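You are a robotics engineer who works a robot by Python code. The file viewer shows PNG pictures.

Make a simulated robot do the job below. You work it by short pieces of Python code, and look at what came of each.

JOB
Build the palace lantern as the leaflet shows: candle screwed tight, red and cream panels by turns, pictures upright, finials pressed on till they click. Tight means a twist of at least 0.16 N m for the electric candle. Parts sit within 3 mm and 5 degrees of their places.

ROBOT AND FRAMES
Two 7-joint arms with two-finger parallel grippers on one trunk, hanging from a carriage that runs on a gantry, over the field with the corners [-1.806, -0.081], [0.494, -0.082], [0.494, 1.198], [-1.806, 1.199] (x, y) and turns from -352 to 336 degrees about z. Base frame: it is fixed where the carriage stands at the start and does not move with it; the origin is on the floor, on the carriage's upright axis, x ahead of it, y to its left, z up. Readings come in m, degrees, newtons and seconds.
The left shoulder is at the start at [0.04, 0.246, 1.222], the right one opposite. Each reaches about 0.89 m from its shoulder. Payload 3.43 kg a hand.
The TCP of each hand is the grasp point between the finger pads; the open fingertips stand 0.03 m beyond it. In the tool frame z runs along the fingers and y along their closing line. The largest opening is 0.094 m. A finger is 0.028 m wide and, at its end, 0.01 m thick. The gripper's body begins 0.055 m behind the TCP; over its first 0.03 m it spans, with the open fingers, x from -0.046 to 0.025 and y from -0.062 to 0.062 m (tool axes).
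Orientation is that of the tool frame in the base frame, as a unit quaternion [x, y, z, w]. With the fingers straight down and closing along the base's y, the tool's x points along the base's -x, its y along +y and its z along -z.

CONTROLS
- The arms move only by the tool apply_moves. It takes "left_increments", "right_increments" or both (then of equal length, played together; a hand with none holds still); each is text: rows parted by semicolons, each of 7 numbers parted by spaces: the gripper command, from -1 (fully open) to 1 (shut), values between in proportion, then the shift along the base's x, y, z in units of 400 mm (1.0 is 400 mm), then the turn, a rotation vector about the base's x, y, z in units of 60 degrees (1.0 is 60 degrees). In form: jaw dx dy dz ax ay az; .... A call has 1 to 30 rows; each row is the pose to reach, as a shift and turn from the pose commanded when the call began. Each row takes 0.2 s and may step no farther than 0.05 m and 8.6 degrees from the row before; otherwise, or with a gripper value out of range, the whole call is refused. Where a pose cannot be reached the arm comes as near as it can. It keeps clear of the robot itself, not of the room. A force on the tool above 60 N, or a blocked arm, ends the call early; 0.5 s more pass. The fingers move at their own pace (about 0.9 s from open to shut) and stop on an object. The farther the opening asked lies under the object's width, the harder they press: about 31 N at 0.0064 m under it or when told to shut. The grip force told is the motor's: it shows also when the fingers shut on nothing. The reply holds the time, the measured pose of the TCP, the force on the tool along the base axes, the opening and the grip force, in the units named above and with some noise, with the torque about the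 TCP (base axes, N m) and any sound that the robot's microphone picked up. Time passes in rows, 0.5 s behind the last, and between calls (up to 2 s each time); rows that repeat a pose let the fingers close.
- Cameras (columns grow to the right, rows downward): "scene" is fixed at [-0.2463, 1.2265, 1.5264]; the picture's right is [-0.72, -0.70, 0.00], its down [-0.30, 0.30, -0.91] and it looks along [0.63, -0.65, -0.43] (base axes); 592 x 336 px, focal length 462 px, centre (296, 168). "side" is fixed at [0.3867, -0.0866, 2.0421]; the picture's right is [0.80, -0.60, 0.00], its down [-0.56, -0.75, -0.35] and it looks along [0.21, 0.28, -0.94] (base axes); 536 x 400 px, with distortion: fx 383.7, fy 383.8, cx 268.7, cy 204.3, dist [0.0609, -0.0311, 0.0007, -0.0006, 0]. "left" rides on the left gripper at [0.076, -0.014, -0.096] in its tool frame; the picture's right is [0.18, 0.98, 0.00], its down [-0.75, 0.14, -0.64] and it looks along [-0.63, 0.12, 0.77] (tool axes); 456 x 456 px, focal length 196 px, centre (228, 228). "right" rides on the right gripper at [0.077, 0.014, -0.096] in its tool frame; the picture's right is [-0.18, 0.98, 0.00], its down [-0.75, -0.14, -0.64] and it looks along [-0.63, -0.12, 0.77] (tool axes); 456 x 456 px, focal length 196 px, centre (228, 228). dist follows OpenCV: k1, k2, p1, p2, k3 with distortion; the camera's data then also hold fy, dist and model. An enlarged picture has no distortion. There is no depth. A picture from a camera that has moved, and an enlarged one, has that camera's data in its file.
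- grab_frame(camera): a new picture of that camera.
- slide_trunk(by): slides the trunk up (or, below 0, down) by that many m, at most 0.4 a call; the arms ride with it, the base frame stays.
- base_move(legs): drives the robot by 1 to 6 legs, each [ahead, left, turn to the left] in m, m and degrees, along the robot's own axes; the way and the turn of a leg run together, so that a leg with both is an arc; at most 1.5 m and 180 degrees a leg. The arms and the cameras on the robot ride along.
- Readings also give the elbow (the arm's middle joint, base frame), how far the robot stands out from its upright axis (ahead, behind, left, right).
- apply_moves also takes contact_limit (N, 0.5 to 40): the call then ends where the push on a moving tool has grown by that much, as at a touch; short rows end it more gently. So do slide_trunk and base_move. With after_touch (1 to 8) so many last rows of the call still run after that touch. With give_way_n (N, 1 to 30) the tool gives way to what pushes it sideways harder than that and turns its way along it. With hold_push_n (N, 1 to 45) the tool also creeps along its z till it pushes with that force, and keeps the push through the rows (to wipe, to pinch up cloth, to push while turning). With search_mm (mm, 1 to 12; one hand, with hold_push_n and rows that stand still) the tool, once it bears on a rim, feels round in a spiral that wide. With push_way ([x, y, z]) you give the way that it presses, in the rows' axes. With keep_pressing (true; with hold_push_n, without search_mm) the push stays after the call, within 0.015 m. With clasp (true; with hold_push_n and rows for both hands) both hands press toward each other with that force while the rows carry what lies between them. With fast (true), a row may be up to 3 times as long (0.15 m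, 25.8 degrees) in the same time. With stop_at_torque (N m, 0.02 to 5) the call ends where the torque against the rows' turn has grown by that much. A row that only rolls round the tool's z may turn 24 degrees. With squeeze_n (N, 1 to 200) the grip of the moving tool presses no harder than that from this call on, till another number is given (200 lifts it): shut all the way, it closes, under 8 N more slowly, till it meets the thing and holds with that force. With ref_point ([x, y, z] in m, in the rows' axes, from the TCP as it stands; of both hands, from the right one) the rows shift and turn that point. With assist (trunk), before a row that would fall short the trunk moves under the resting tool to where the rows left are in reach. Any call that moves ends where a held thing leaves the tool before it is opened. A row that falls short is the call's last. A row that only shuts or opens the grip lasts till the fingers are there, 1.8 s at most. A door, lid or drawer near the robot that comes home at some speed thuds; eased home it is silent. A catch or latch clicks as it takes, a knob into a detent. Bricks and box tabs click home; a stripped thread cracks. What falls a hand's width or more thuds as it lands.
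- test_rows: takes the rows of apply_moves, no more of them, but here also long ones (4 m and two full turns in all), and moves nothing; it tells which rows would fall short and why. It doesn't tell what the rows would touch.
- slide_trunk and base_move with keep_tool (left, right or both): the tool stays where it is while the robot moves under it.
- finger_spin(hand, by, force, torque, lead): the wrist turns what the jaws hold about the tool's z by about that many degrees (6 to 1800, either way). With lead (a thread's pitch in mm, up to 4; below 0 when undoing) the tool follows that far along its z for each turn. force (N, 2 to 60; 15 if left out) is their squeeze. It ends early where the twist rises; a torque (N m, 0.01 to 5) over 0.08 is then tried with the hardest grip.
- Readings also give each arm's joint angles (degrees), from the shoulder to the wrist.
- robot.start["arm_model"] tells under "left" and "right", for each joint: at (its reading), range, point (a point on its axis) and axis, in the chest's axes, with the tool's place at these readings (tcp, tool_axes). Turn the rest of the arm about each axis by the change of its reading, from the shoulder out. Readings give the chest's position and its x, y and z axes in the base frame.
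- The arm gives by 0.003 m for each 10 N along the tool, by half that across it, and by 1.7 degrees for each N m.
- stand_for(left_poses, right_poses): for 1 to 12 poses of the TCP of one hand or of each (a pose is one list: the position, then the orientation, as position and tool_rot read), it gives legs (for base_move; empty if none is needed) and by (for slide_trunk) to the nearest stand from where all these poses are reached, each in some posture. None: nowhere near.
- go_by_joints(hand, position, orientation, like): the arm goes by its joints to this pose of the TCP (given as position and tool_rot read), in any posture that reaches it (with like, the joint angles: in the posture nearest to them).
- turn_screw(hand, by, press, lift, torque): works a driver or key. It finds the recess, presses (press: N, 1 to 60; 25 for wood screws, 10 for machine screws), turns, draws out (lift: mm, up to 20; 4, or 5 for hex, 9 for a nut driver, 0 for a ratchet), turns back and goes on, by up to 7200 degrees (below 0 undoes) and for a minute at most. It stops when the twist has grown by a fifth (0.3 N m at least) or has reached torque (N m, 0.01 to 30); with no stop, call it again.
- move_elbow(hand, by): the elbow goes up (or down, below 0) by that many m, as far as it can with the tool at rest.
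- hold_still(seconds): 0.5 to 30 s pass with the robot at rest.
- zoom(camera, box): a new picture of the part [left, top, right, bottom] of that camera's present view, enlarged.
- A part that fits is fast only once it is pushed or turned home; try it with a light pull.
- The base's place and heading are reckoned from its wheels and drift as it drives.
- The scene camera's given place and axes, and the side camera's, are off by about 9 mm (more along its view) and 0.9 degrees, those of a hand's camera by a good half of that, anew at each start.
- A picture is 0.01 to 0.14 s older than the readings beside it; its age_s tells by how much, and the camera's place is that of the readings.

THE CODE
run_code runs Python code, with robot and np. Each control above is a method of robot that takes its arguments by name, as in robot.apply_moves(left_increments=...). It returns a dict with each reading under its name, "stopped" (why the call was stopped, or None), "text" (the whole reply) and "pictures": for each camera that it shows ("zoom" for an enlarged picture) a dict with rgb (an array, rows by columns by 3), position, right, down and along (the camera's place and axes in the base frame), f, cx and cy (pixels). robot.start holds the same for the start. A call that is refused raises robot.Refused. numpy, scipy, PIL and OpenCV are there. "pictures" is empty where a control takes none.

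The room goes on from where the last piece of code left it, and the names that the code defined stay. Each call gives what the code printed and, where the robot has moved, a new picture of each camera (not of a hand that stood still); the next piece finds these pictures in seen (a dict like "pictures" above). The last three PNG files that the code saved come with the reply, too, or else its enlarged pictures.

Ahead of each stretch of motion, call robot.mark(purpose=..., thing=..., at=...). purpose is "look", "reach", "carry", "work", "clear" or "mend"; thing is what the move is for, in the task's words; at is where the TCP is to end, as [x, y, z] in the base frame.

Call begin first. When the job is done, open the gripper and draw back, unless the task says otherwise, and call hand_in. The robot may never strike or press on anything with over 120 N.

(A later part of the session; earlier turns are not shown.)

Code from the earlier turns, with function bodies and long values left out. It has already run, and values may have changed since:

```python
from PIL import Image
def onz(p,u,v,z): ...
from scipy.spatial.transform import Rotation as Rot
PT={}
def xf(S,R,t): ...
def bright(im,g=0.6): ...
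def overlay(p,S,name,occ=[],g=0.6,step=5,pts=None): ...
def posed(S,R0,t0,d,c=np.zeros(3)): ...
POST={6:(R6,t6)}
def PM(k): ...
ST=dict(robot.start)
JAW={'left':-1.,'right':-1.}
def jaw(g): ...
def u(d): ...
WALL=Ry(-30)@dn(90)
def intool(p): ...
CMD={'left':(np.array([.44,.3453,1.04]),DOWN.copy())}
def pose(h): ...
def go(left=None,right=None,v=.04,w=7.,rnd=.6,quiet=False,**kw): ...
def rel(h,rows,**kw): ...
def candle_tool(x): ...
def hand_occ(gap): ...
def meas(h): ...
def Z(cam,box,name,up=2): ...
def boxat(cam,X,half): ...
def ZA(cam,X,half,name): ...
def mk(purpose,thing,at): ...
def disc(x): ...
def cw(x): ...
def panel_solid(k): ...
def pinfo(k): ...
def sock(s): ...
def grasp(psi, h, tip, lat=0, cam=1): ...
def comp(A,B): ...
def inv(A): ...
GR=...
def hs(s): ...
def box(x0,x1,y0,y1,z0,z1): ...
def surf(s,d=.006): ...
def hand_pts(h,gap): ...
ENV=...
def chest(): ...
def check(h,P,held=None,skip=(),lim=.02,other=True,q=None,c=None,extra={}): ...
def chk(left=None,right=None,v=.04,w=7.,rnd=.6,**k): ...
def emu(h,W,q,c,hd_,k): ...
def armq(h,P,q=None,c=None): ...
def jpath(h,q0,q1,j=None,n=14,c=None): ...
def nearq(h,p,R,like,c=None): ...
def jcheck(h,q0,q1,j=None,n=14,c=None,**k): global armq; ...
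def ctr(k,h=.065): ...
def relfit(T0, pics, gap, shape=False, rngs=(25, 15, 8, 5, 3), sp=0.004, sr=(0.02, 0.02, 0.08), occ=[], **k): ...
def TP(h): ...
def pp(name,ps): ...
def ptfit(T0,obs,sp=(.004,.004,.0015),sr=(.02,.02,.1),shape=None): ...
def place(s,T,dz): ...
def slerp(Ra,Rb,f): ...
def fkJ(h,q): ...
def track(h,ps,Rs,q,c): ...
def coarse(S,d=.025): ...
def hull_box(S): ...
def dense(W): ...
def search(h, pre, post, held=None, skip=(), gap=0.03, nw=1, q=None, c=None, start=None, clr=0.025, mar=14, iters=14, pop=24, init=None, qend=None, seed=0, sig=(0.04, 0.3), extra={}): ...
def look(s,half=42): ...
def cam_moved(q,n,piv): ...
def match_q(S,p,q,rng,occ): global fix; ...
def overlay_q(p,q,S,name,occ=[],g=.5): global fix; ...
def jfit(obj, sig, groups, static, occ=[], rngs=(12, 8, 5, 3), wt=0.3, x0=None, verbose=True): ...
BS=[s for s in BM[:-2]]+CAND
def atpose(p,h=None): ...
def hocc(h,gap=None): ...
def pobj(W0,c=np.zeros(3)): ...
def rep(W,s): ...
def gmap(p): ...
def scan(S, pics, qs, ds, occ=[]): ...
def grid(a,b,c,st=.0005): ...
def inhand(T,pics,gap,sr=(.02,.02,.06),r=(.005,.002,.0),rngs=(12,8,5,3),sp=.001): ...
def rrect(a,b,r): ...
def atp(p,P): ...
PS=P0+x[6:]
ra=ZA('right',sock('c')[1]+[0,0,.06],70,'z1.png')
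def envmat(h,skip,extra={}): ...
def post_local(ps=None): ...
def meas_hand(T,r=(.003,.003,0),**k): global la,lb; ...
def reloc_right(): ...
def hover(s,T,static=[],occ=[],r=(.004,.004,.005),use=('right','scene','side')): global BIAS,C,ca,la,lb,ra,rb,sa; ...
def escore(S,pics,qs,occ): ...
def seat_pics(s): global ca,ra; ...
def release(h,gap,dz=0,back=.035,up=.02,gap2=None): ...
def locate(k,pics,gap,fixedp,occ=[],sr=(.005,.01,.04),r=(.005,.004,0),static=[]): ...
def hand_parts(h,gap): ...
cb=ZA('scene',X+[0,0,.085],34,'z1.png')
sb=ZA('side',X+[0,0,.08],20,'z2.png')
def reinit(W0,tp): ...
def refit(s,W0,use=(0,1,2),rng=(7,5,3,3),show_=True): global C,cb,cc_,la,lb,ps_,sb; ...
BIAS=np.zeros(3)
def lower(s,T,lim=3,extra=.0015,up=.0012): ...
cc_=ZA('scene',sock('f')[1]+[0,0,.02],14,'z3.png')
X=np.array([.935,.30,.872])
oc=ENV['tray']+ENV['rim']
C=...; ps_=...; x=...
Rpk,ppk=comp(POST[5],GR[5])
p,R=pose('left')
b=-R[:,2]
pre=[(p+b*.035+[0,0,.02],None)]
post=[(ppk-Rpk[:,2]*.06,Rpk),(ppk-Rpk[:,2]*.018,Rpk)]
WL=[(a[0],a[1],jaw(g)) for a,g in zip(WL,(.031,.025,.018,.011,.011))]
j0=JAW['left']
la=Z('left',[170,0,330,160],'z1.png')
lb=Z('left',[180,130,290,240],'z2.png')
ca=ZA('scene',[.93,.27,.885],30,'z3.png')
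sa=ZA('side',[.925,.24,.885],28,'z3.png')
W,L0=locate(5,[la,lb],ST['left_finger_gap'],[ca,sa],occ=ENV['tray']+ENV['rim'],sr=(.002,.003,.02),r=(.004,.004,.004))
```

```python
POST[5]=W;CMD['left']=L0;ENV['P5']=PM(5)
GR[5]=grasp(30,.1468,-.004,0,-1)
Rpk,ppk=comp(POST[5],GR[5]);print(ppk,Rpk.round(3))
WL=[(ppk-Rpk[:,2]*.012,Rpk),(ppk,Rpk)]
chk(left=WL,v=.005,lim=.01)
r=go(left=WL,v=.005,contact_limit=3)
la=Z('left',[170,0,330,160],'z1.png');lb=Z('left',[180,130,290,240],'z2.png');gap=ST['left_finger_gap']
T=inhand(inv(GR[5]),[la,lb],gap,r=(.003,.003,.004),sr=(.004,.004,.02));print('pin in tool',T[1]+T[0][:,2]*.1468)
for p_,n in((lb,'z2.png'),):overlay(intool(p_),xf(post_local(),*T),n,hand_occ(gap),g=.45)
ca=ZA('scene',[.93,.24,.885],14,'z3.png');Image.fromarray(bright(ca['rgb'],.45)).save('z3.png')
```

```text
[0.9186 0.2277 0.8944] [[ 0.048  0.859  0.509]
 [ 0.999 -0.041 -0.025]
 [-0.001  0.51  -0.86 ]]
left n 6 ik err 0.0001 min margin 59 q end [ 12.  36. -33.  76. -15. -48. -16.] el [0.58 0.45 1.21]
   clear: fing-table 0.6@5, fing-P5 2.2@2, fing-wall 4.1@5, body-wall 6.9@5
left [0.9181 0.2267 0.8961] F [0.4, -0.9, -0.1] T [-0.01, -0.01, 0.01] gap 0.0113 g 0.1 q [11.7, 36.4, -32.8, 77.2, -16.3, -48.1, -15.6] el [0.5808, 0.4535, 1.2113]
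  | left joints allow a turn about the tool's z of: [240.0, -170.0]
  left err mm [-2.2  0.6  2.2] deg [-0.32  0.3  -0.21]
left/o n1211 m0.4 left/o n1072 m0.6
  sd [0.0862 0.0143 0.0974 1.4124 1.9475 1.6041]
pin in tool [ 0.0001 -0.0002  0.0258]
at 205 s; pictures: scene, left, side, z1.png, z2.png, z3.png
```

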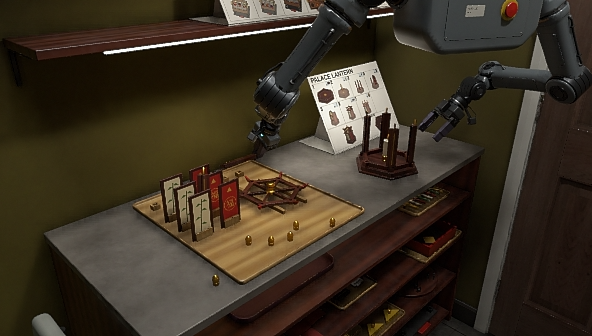

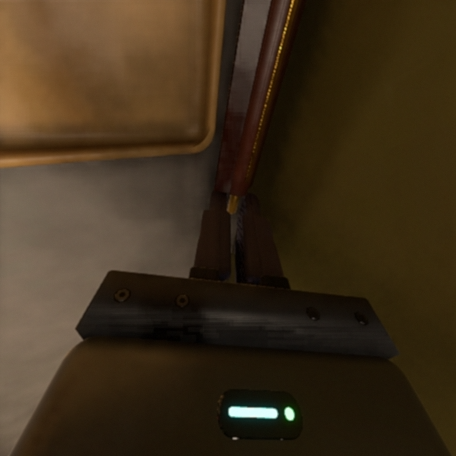

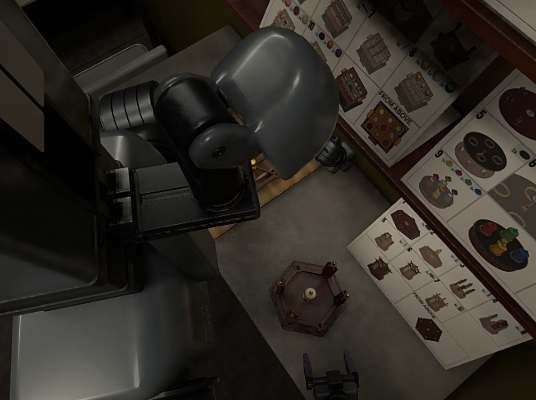

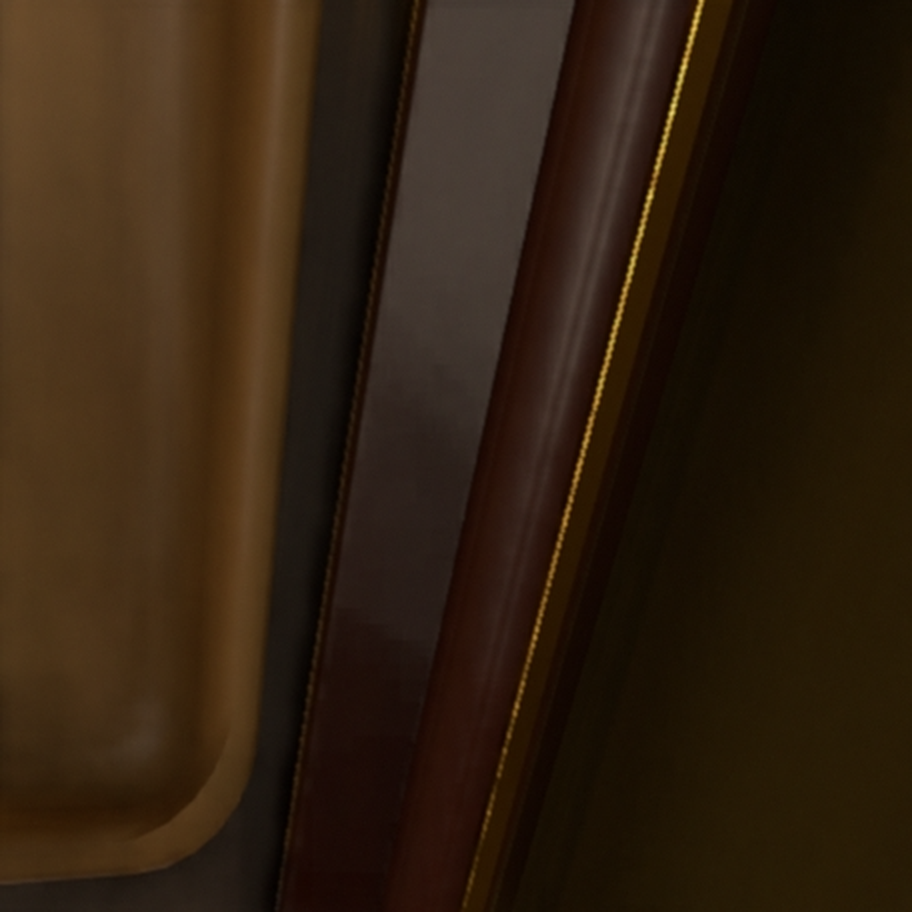

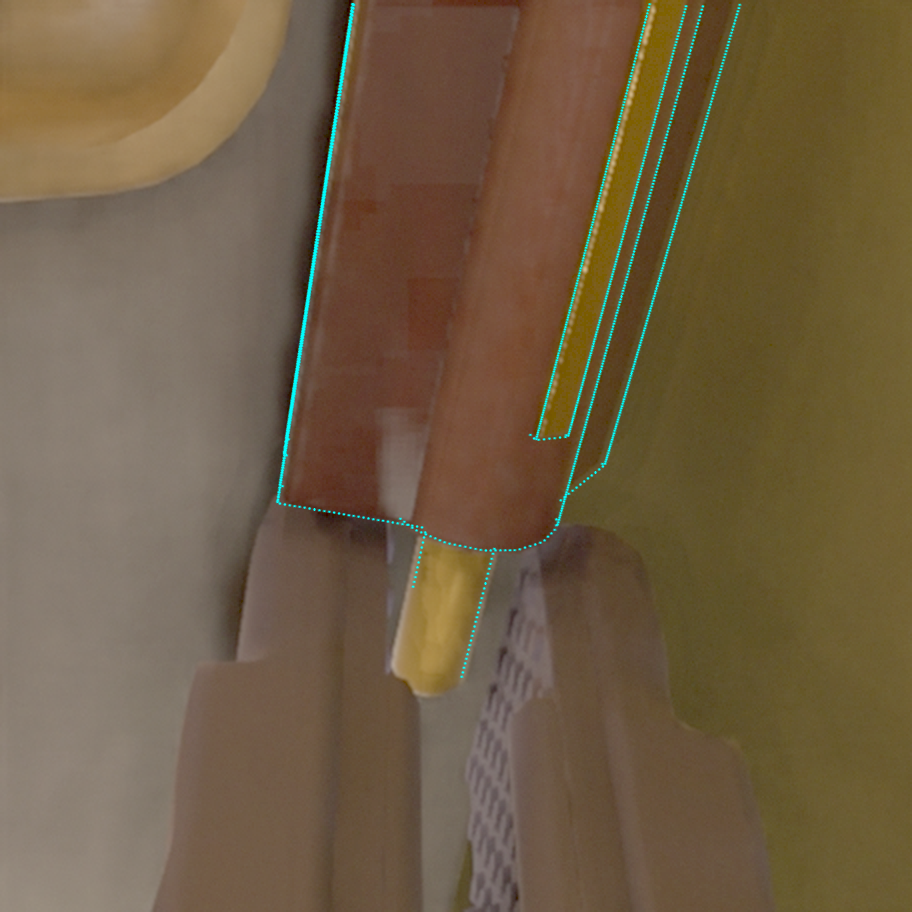

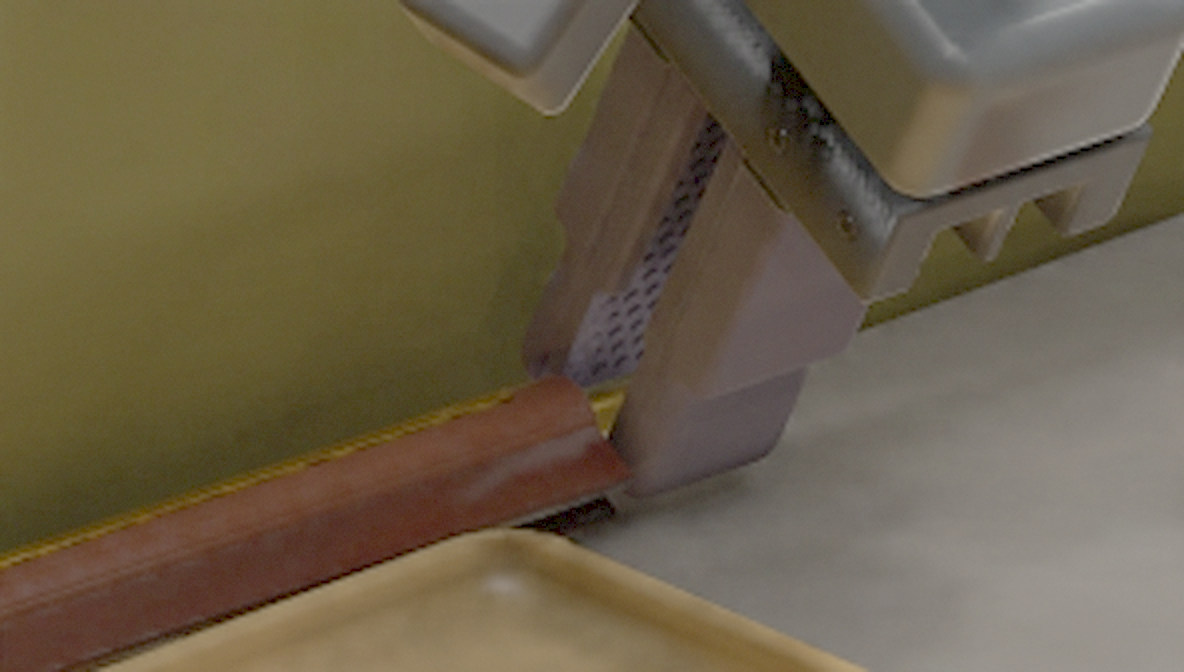

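```python
ENV.pop('P5',None);held=xf(post_local(),*T)
p,R=pose('left');pe,Re=place('a',T,PS[7]+.009)
pre=[(p+[-.005,0,.012],None),(p+[-.014,0,.035],None)]
post=[(pe+[0,0,.025],Re),(pe,Re)]
WL=search('left',pre,post,held=held,gap=.006,nw=2,iters=22,pop=30,sig=(.05,.4),clr=.03)
p0_,R0_=place('a',T,0)
A=chk(left=WL+[(p0_,R0_)],held=held,lim=.03)
r=rel('left',[(1,),(1,)],squeeze_n=34)
mk('carry','post',p0_)
r=go(left=WL[:2],v=.02)
la=Z('left',[170,0,330,160],'z1.png');lb=Z('left',[180,130,290,240],'z2.png');gap=ST['left_finger_gap']
T1=inhand(T,[la,lb],gap,r=(.002,.002,.002));print('pin in tool',T1[1]+T1[0][:,2]*.1468,Rot.from_matrix(T1[0]@T[0].T).as_rotvec(degrees=True))
for p_,n in((la,'z1.png'),(lb,'z2.png'),):overlay(intool(p_),xf(post_local(),*T1),n,hand_occ(gap),g=.45)
```

```text
cost 22.5 rows 15 len 0.49 clear 28 arm 52 margin 14 err 0.003 [-33.  33. -23. 114. -14.  23.   6.]
left n 18 ik err 0.0002 min margin 14 q end [-32.  32. -25. 109. -15.  26.   5.] el [0.38 0.53 1.22]
   clear: held-base -5.3@17, held-wall 2.1@0, held-rim 3.2@0, held-tray 8.4@0, fing-wall 9.2@0, held-table 11.7@0, body-wall 12.0@0, fing-table 13.1@0, fing-rim 26.9@0, fing-tray 27.1@0, held-holders 28.1@2
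left [0.9182 0.2266 0.8962] F [0.1, 0.3, 0.0] T [0.0, 0.0, 0.02] gap 0.0056 g 31.0 q [11.7, 36.4, -32.8, 77.2, -16.3, -48.1, -15.7] el [0.5808, 0.4535, 1.2113]
  | left joints allow a turn about the tool's z of: [240.0, -170.0]
left [0.9039 0.2299 0.9312] F [-0.1, 0.7, -1.2] T [-0.01, 0.02, 0.02] gap 0.0056 g 31.5 q [8.2, 39.0, -28.8, 86.3, -21.0, -53.0, -12.1] el [0.5693, 0.4732, 1.2177]
  | left joints allow a turn about the tool's z of: [240.0, -170.0]
  left err mm [-2.4  3.8  2.3] deg [-0.34  0.33 -0.13]
left/o n1252 m0.9 left/o n1021 m1.1
  sd [0.1504 0.0189 0.1178 1.989  2.6101 1.1324]
pin in tool [-0.0015  0.0003  0.0293] [ 1.488   2.0743 -0.5713]
at 207 s; pictures: scene, left, side, z1.png, z2.png
```

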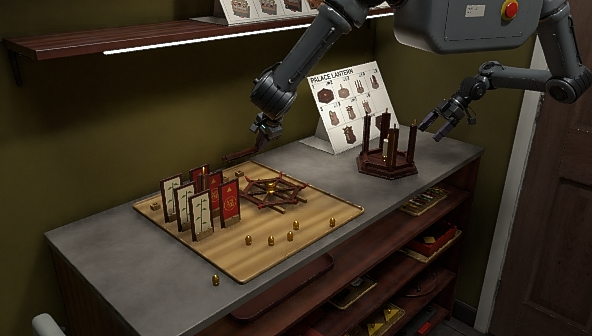

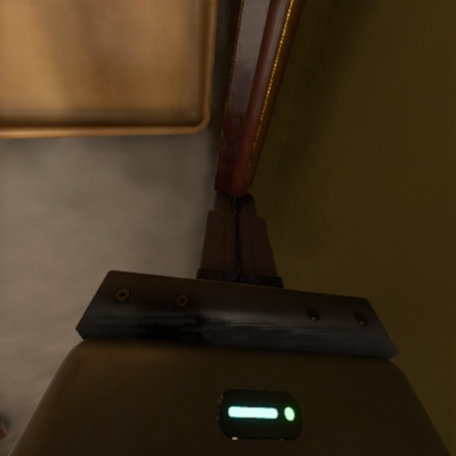

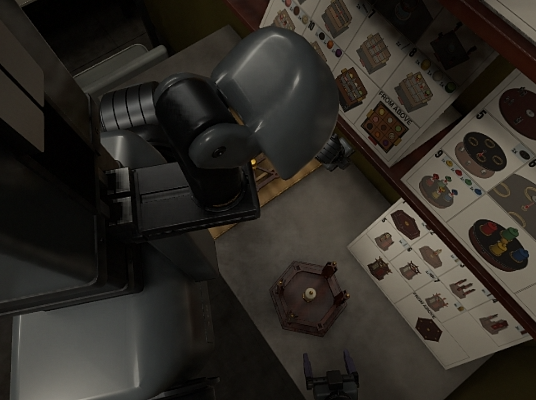

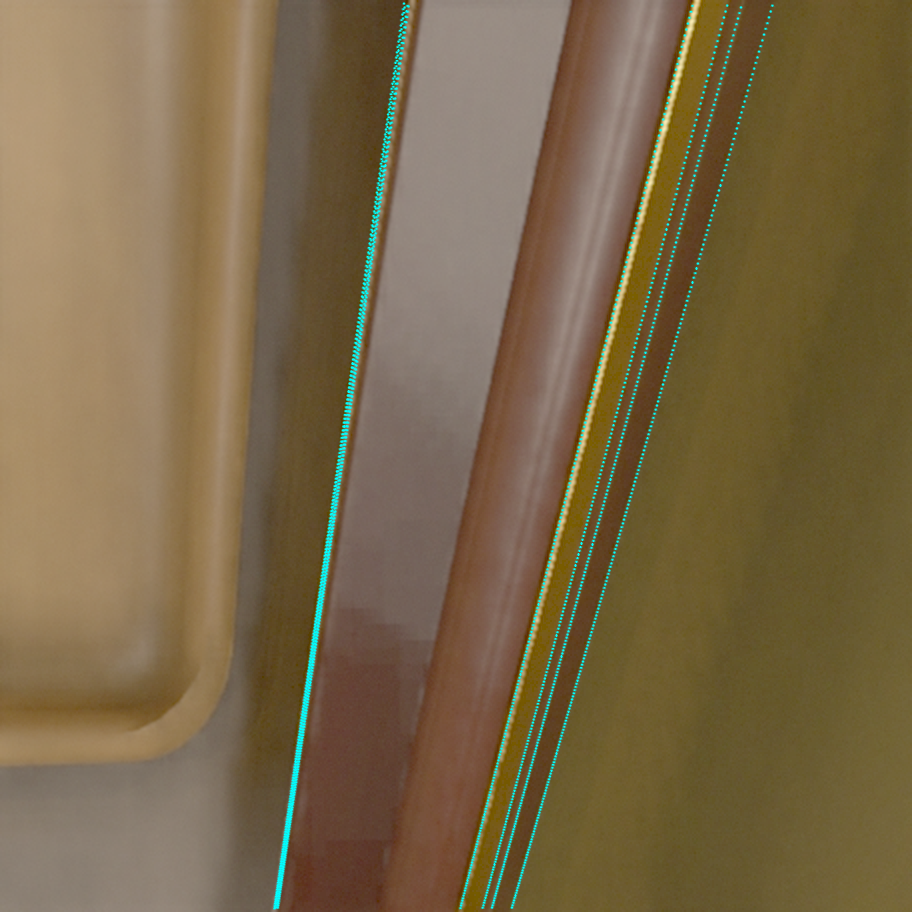

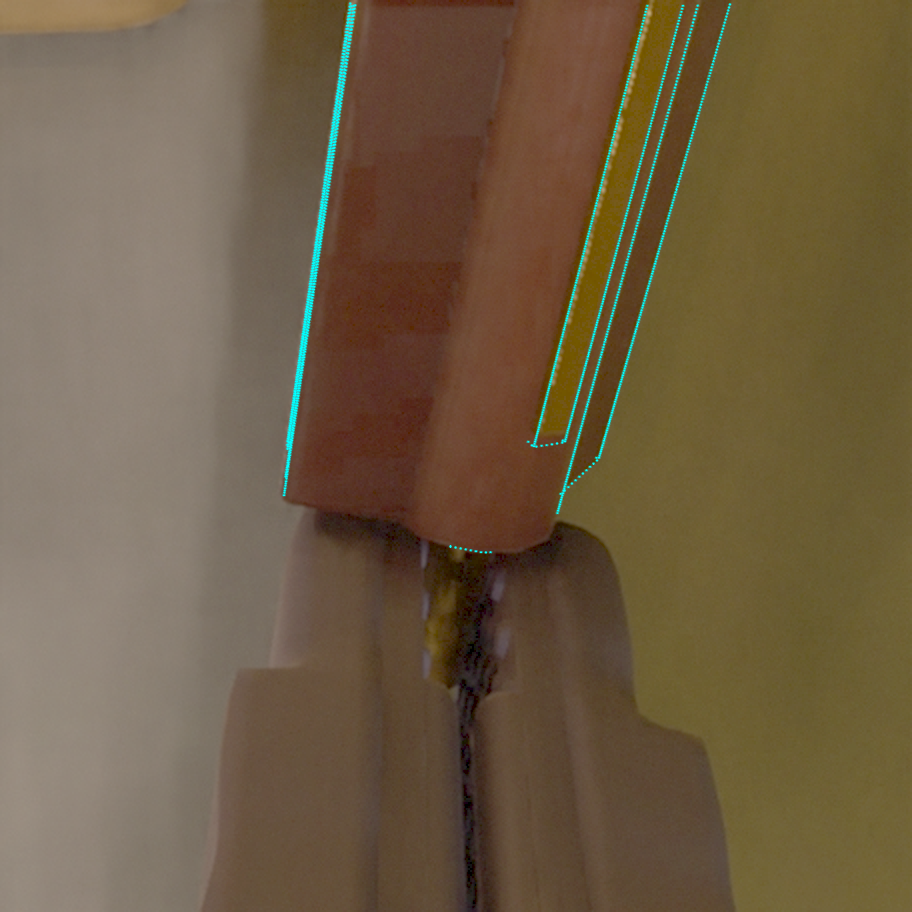

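```python
r=go(left=WL[2:],v=.035)
def survey(s,W0,cams=('scene','side','right'),r=(.005,.005,.005),scan_=True,oc_=[]):
    global cb,cc_,sb,ra,C,ps_,oc
    X=sock(s)[1];cb=ZA('scene',X+[0,0,.085],34,'z1.png');sb=ZA('side',X+[0,0,.08],20,'z2.png');cc_=ZA('scene',X+[0,0,.02],14,'z3.png')
    oc=hocc('left')+hocc('right')+sum([ENV[k] for k in ENV if k[0]=='S'],[])+oc_
    G=[([cb,cc_],.001,.0002),([sb],.001,.0002)]
    if 'right' in cams:ra=ZA('right',X+[0,0,.02],30,'z1.png');G.append(([atpose(ra)],.0004,.001))
    if scan_:
        x,C,ps_=jfit(pobj(W0),[0]*6,G,BS,oc+xf(post_local(),*W0),rngs=(7,5,3),verbose=False)
        pics=sum([g[0] for g in G],[]);Q=sum(C,[]);ds=grid(*r,st=.0005);sc=scan(xf(post_local(),*W0),pics,Q,ds,oc+BS);d=ds[sc.argmax()];print('scan',d*1000);W0=(W0[0],W0[1]+d)
    x,C,ps_=jfit(pobj(W0),[.002]*3+[.01,.01,.03],G,BS,oc,rngs=(9,7,5,3,3))
    W=posed([],*W0,x)[1:];rep(W,s);S=xf(post_local(),*W)+BS
    if 'right' in cams:overlay_q(ra,C[2][0],S,'z1.png',oc,g=.45)
    else:overlay_q(cb,C[0][0],S,'z1.png',oc,g=.45)
    overlay_q(sb,C[1][0],S,'z2.png',oc,g=.45);overlay_q(cc_,C[0][1],S,'z3.png',oc,g=.45)
    return W
W=survey('a',comp(TP('left'),T))
```

```text
left [0.5764 0.0638 1.0671] F [0.4, 0.0, -1.4] T [-0.02, 0.02, -0.01] gap 0.0056 g 30.5 q [-32.9, 33.4, -24.2, 114.1, -13.6, 22.1, 6.4] el [0.3817, 0.5365, 1.2217]
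  | left joints allow a turn about the tool's z of: [190.0, -180.0]
  left err mm [-0.3 -3.4  0. ] deg [ 0.37 -0.15  0.32]
scan [ 2. -5. -0.]
scene/o n238 m0.7 scene/s n501 m0.7 scene/o n374 m1.0 scene/s n650 m1.2 side/o n280 m0.9 side/s n579 m1.3 right/o n304 m1.3 right/s n408 m0.9
  sd [0.0663 0.0767 0.0914 0.9247 0.8268 3.1541]
tenon end vs socket mm [ 2.0651 -4.5591  9.2566] rot deg [0.3078 0.1083 0.3848]
at 211 s; pictures: scene, left, side, z1.png, z2.png, z3.png
```

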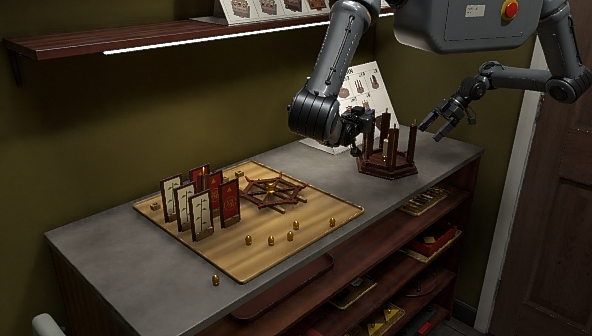

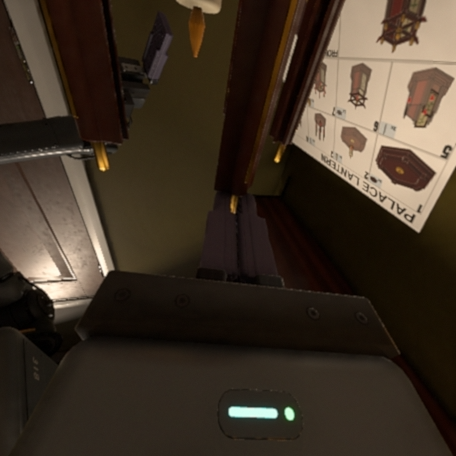

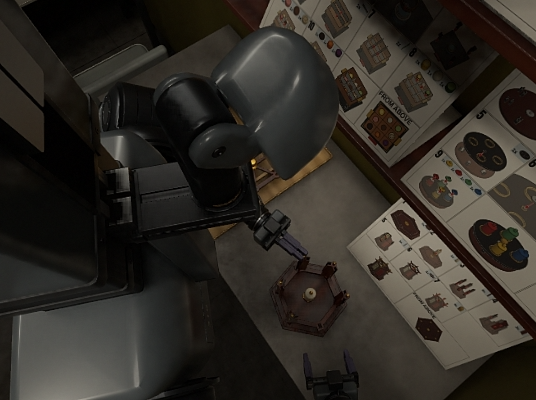

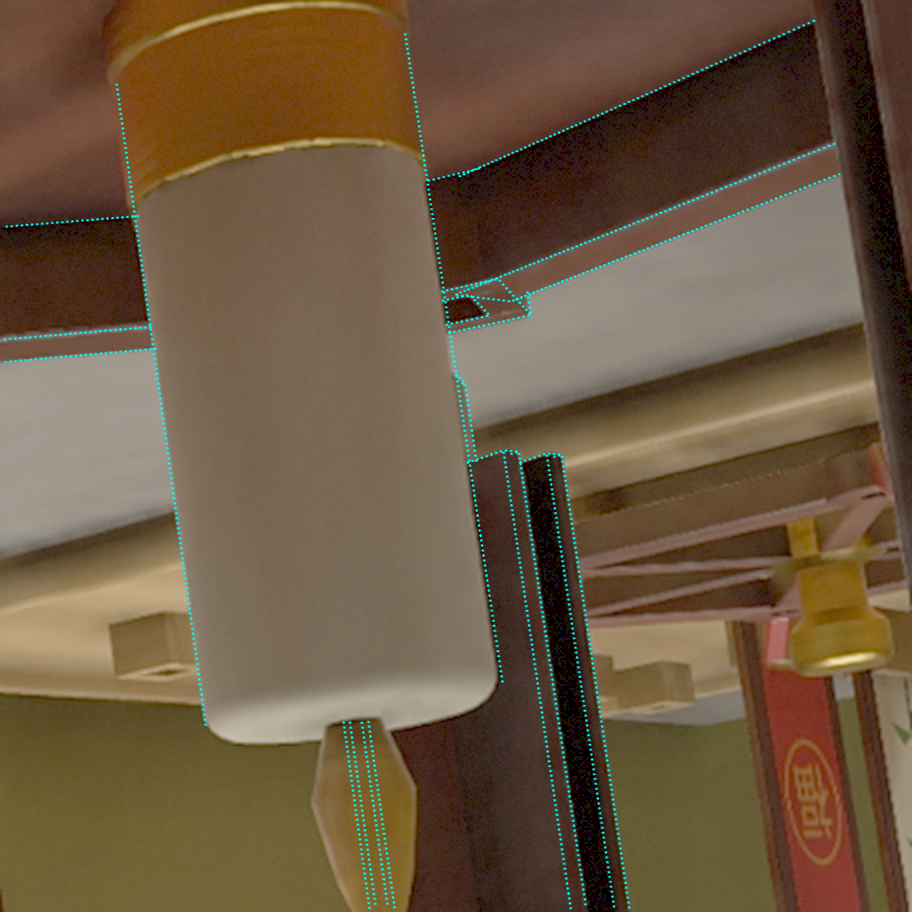

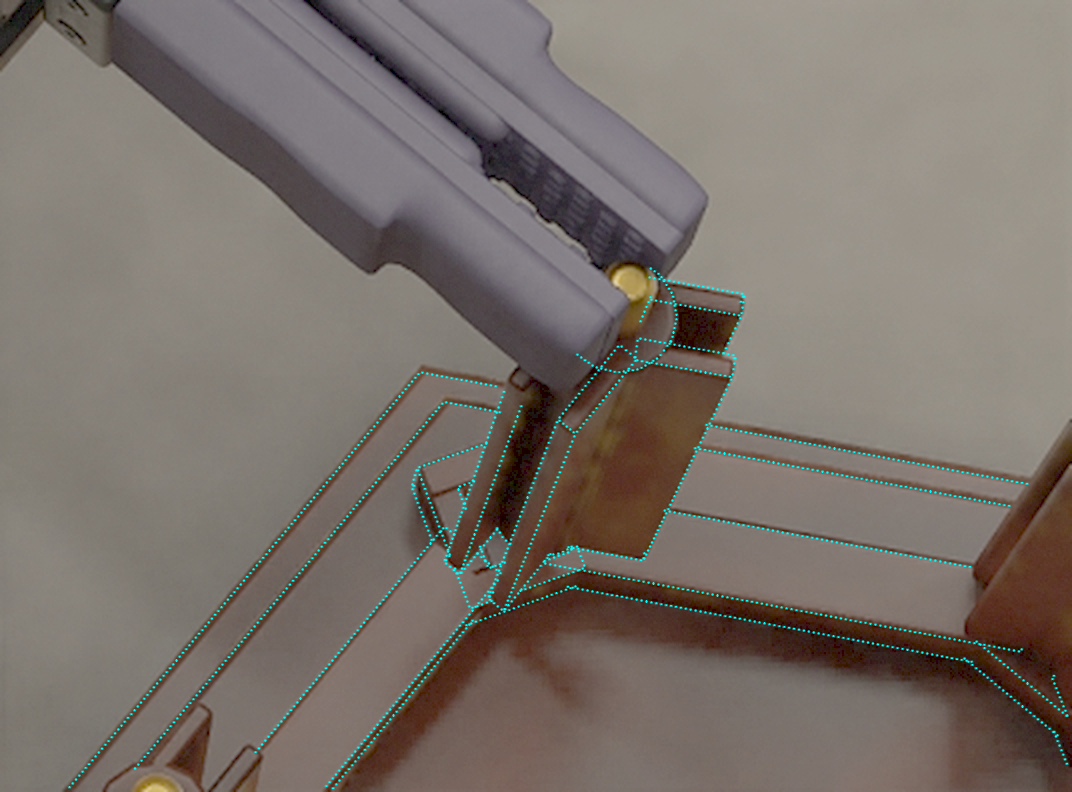

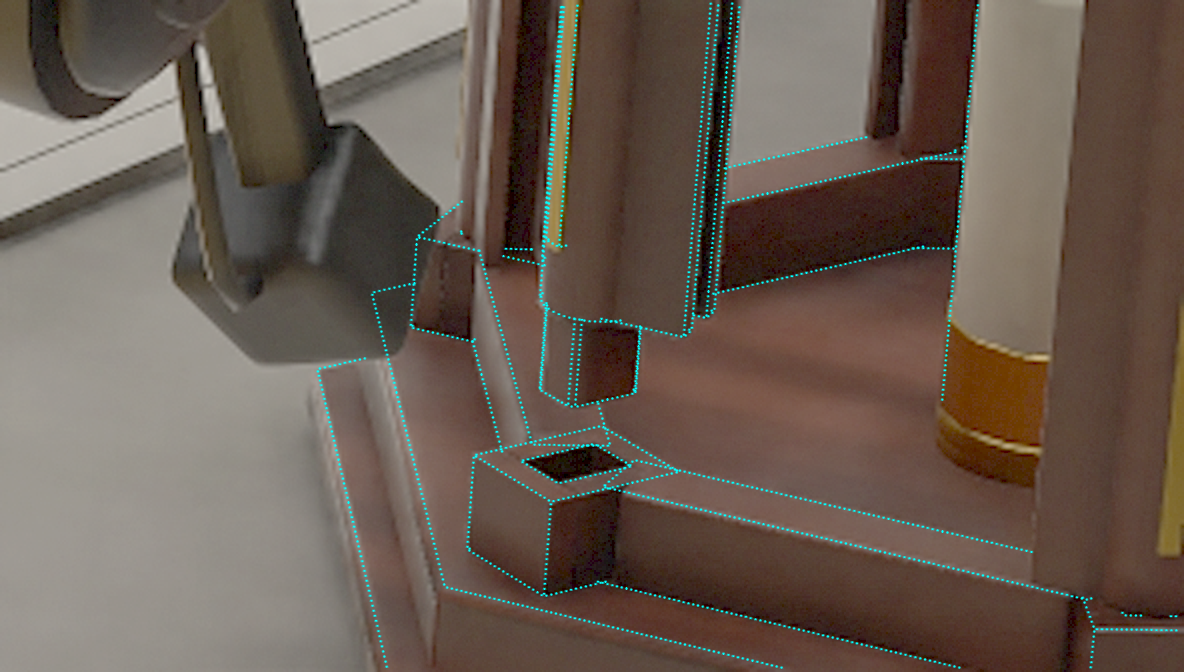

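```python
def rebase(W):
    global T,BIAS
    CMD['left']=pose('left');T=comp(inv(TP('left')),W);BIAS=pose('left')[0]-meas('left')[0]
rebase(W)
p,R=place('a',T,PS[7]+.0025);r=go(left=[(p,R)],v=.006)
W=survey('a',comp(TP('left'),T),r=(.002,.002,.002))
```

```text
left [0.5744 0.0694 1.0593] F [-0.3, 0.4, -0.7] T [0.05, 0.0, -0.03] gap 0.0056 g 30.7 q [-32.9, 33.8, -24.2, 112.3, -13.9, 24.7, 6.2] el [0.3816, 0.5387, 1.2229]
  | left joints allow a turn about the tool's z of: [190.0, -180.0]
  left err mm [-0.1 -3.2 -0.9] deg [-0.08  0.04  0.3 ]
scan [ 0.  0. -1.]
scene/o n234 m1.1 scene/s n484 m0.7 scene/o n434 m1.3 scene/s n622 m1.2 side/o n279 m1.3 side/s n566 m1.1 right/o n381 m1.4 right/s n405 m1.0
  sd [0.0716 0.0858 0.0896 0.952  0.8891 3.3688]
tenon end vs socket mm [0.0128 0.3972 1.6688] rot deg [-0.1964  0.1833  0.7391]
at 213 s; pictures: scene, left, side, z1.png, z2.png, z3.png
```

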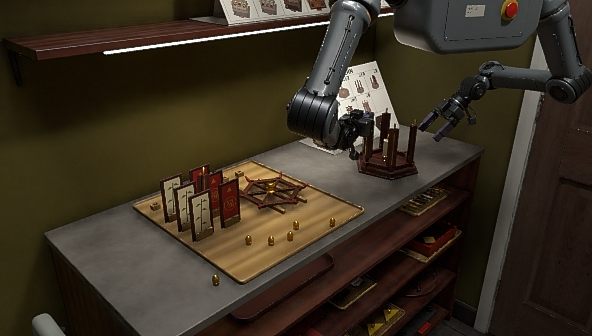

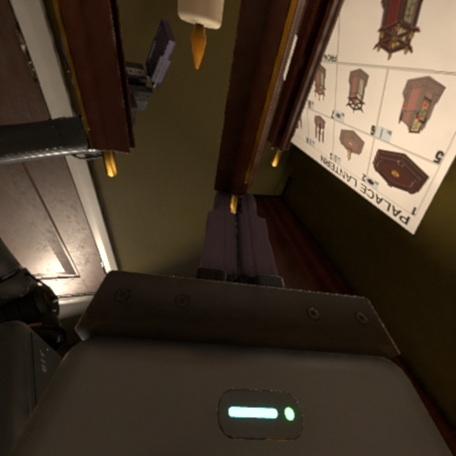

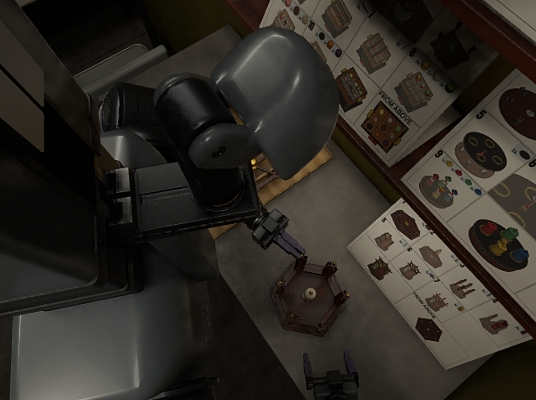

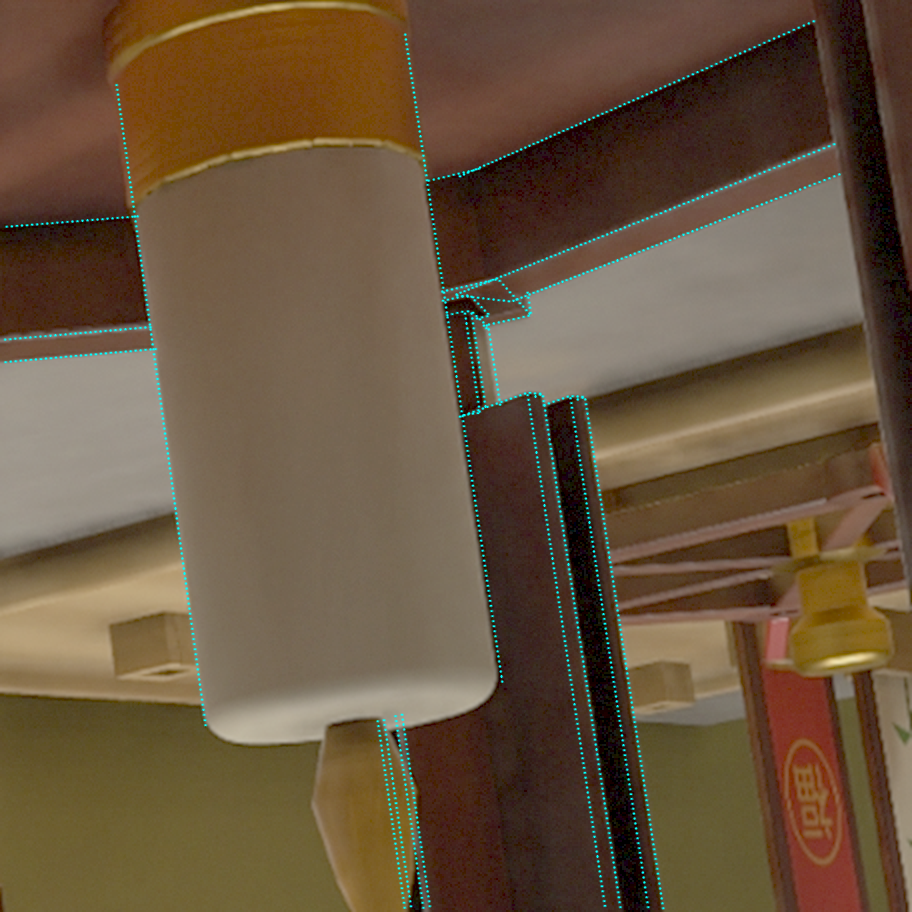

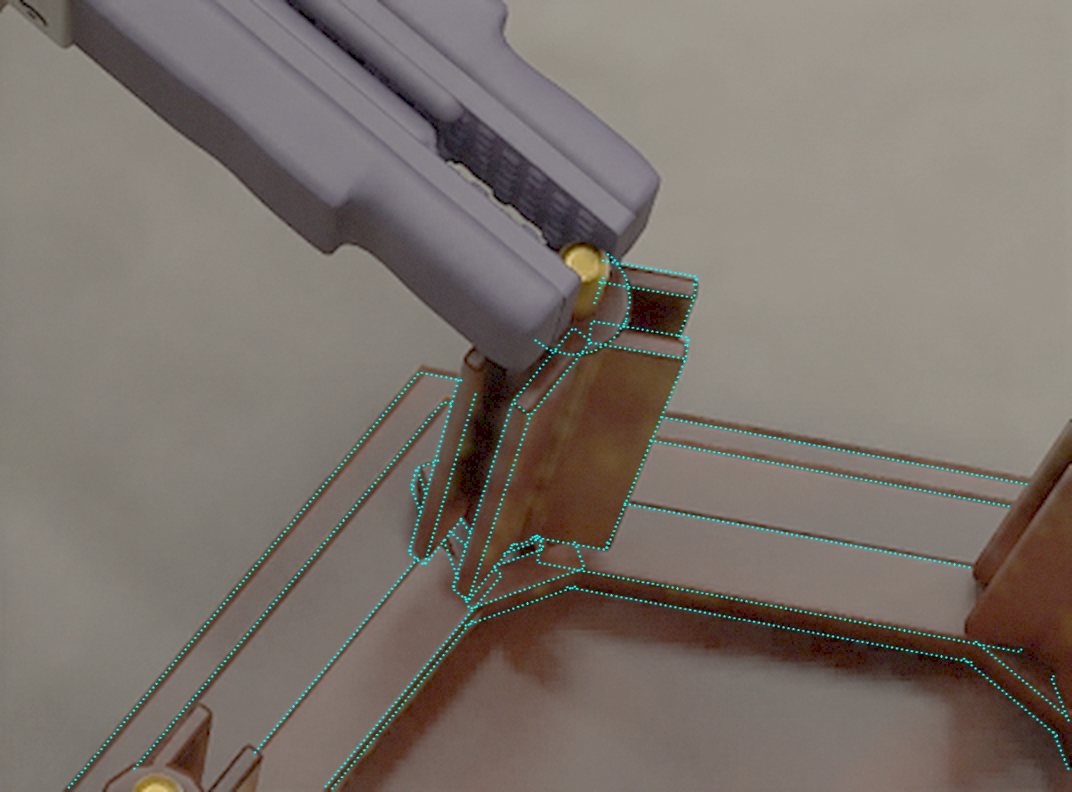

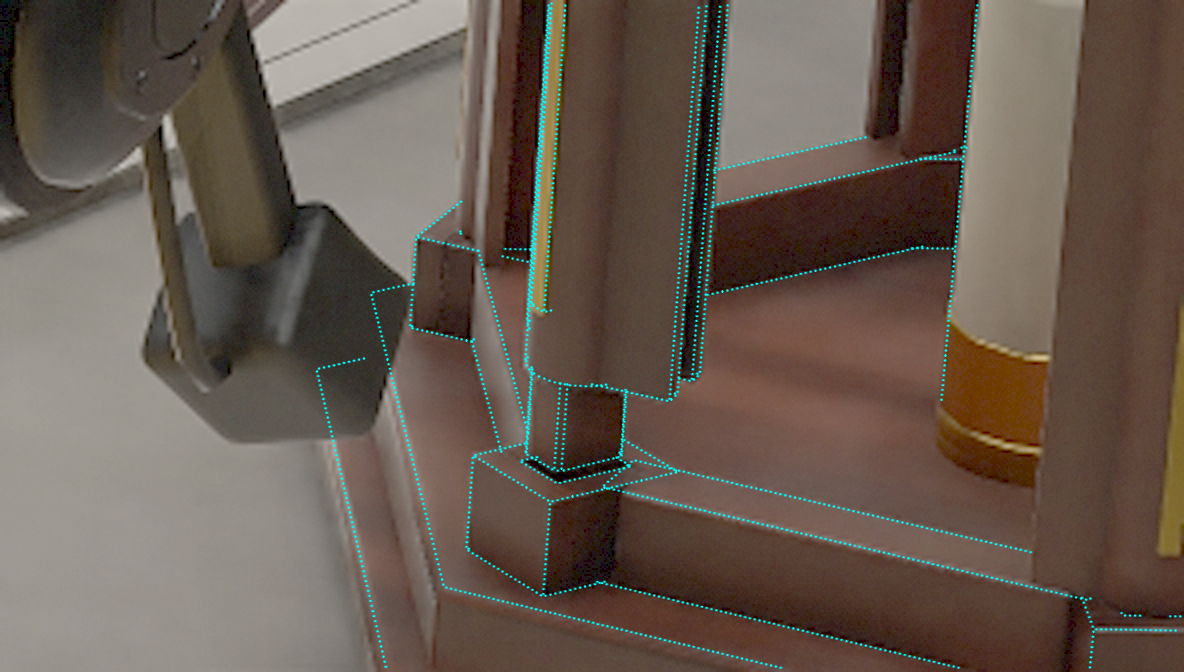

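```python
BIAS=pose('left')[0]-meas('left')[0];m0=meas('left')[0]
r=rel('left',[(None,[0,-.0003,-z]) for z in np.linspace(.003,.0168,5)],contact_limit=3);print((meas('left')[0]-m0)*1000)
cc_=ZA('scene',sock('a')[1]+[0,0,.02],14,'z3.png');overlay_q(cc_,C[0][1],xf(post_local(),*sock('a')),'z3.png',BS,g=.45)
```

```text
STOPPED stopped in row 5 (left hand): the force on the tool changed by as much as was asked; the commanded pose now lies on the row's line, as far along as the tool got
left [0.5747 0.0689 1.0449] F [0.6, -0.5, 0.0] T [-0.05, 0.0, -0.01] gap 0.0056 g 31.1 q [-31.7, 33.0, -25.1, 109.2, -14.2, 26.5, 5.3] el [0.3826, 0.5319, 1.2177]
  | left joints allow a turn about the tool's z of: [190.0, -190.0]
  | stopped in row 5 (left hand): the force on the tool changed by as much as was asked; the commanded pose now lies on the row's line, as far along as the tool got
[  0.3  -0.5 -14.4]
at 215 s; pictures: scene, left, side, z3.png
```

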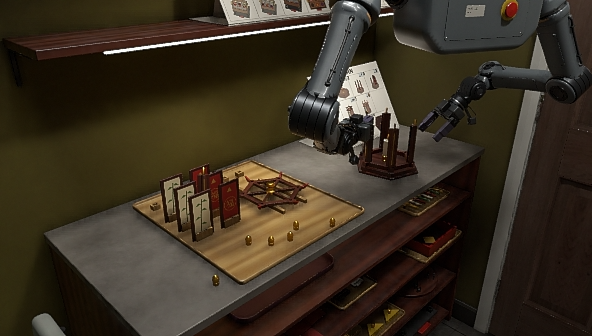

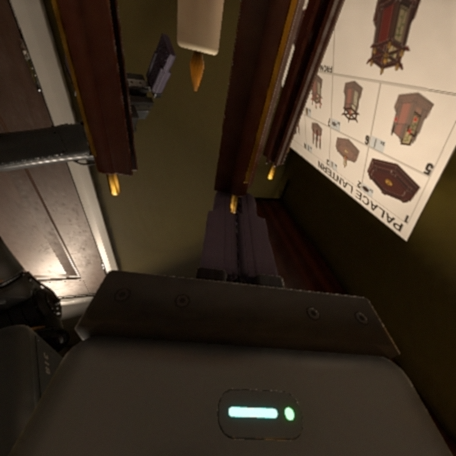

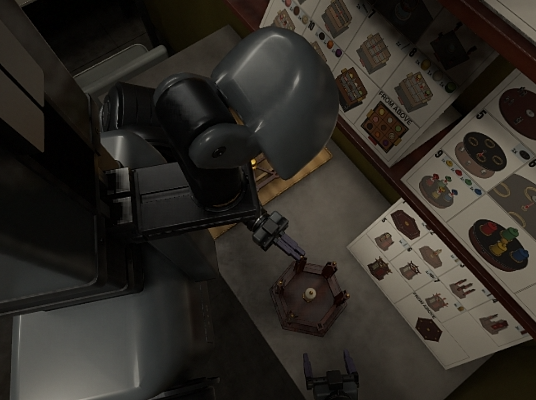

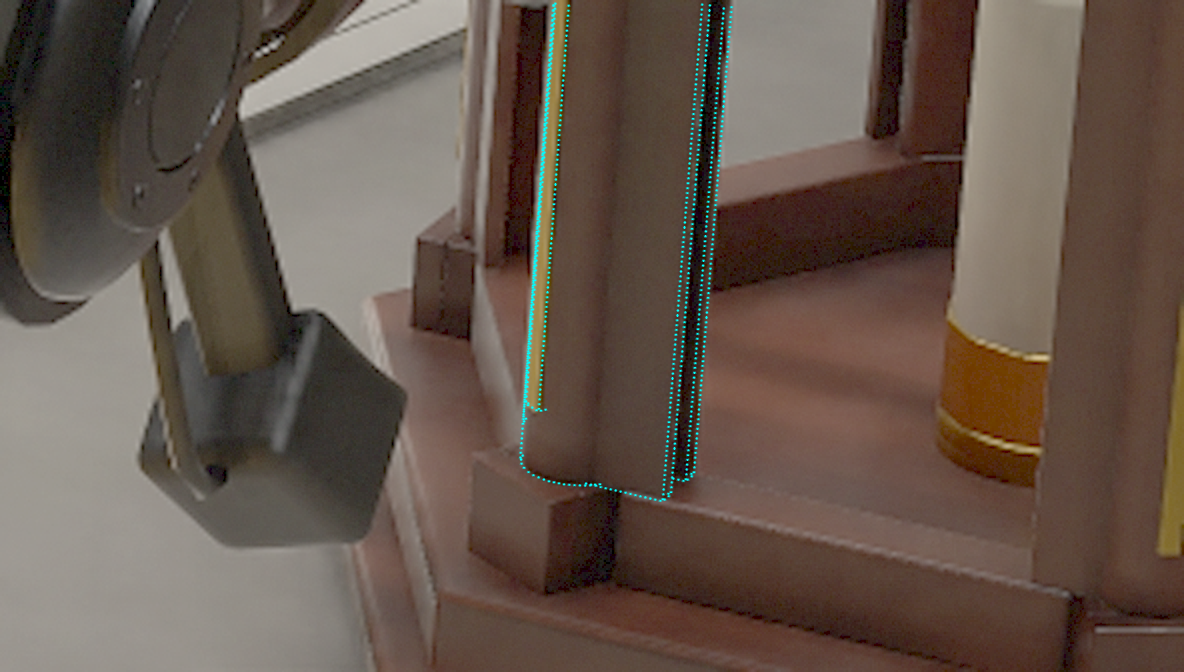

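```python
ENV['Sa']=xf(post_local(),*sock('a'))
print(POST[1][0].round(3),POST[1][1],POST[1][1]+POST[1][0][:,2]*.149)
for k in('R1','R2','R3','C1','C2','C3'):
    for s_ in ENV[k]:print(k,s_['B'].min(0).round(4),s_['T'].max(0).round(4))
print({k:np.round(v,4) for k,v in PT.items() if k[0] in 'RC'})
ca=ZA('scene',[.69,.625,.945],42,'z1.png');Image.fromarray(bright(ca['rgb'],.45)).save('z1.png')
cb=ZA('scene',[.695,.615,.995],15,'z2.png');Image.fromarray(bright(cb['rgb'],.45)).save('z2.png')
overlay(ca,PM(1),'z3.png',g=.45)
```

```text
[[ 0.553 -0.791  0.263]
 [ 0.834  0.524 -0.175]
 [ 0.     0.316  0.949]] [0.658  0.638  0.8767] [0.6972 0.612  1.018 ]
R1 [0.6298 0.5507 0.863 ] [0.6328 0.6158 0.992 ]
R2 [0.7004 0.5504 0.863 ] [0.7034 0.6154 0.992 ]
R3 [0.7596 0.5512 0.863 ] [0.7626 0.616  0.992 ]
C1 [0.6298 0.6407 0.863 ] [0.6328 0.7058 0.992 ]
C2 [0.6947 0.6414 0.863 ] [0.6977 0.7057 0.992 ]
C3 [0.7596 0.6408 0.863 ] [0.7626 0.7062 0.992 ]
{'C1m': array([0.6314, 0.6407, 0.9927]), 'C1p': array([0.6312, 0.7058, 0.9923]), 'C2m': array([0.6964, 0.6414, 0.9925]), 'C2p': array([0.696 , 0.7057, 0.9921]), 'C3m': array([0.7609, 0.6408, 0.9929]), 'C3p': array([0.7612, 0.7062, 0.9923]), 'R1m': array([0.6311, 0.5507, 0.9929]), 'R1p': array([0.6315, 0.6158, 0.9925]), 'R2m': array([0.7019, 0.5504, 0.9928]), 'R3m': array([0.7607, 0.5512, 0.993 ]), 'R3p': array([0.7616, 0.616 , 0.9926])}
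at 215 s; pictures: z1.png, z2.png, z3.png
```

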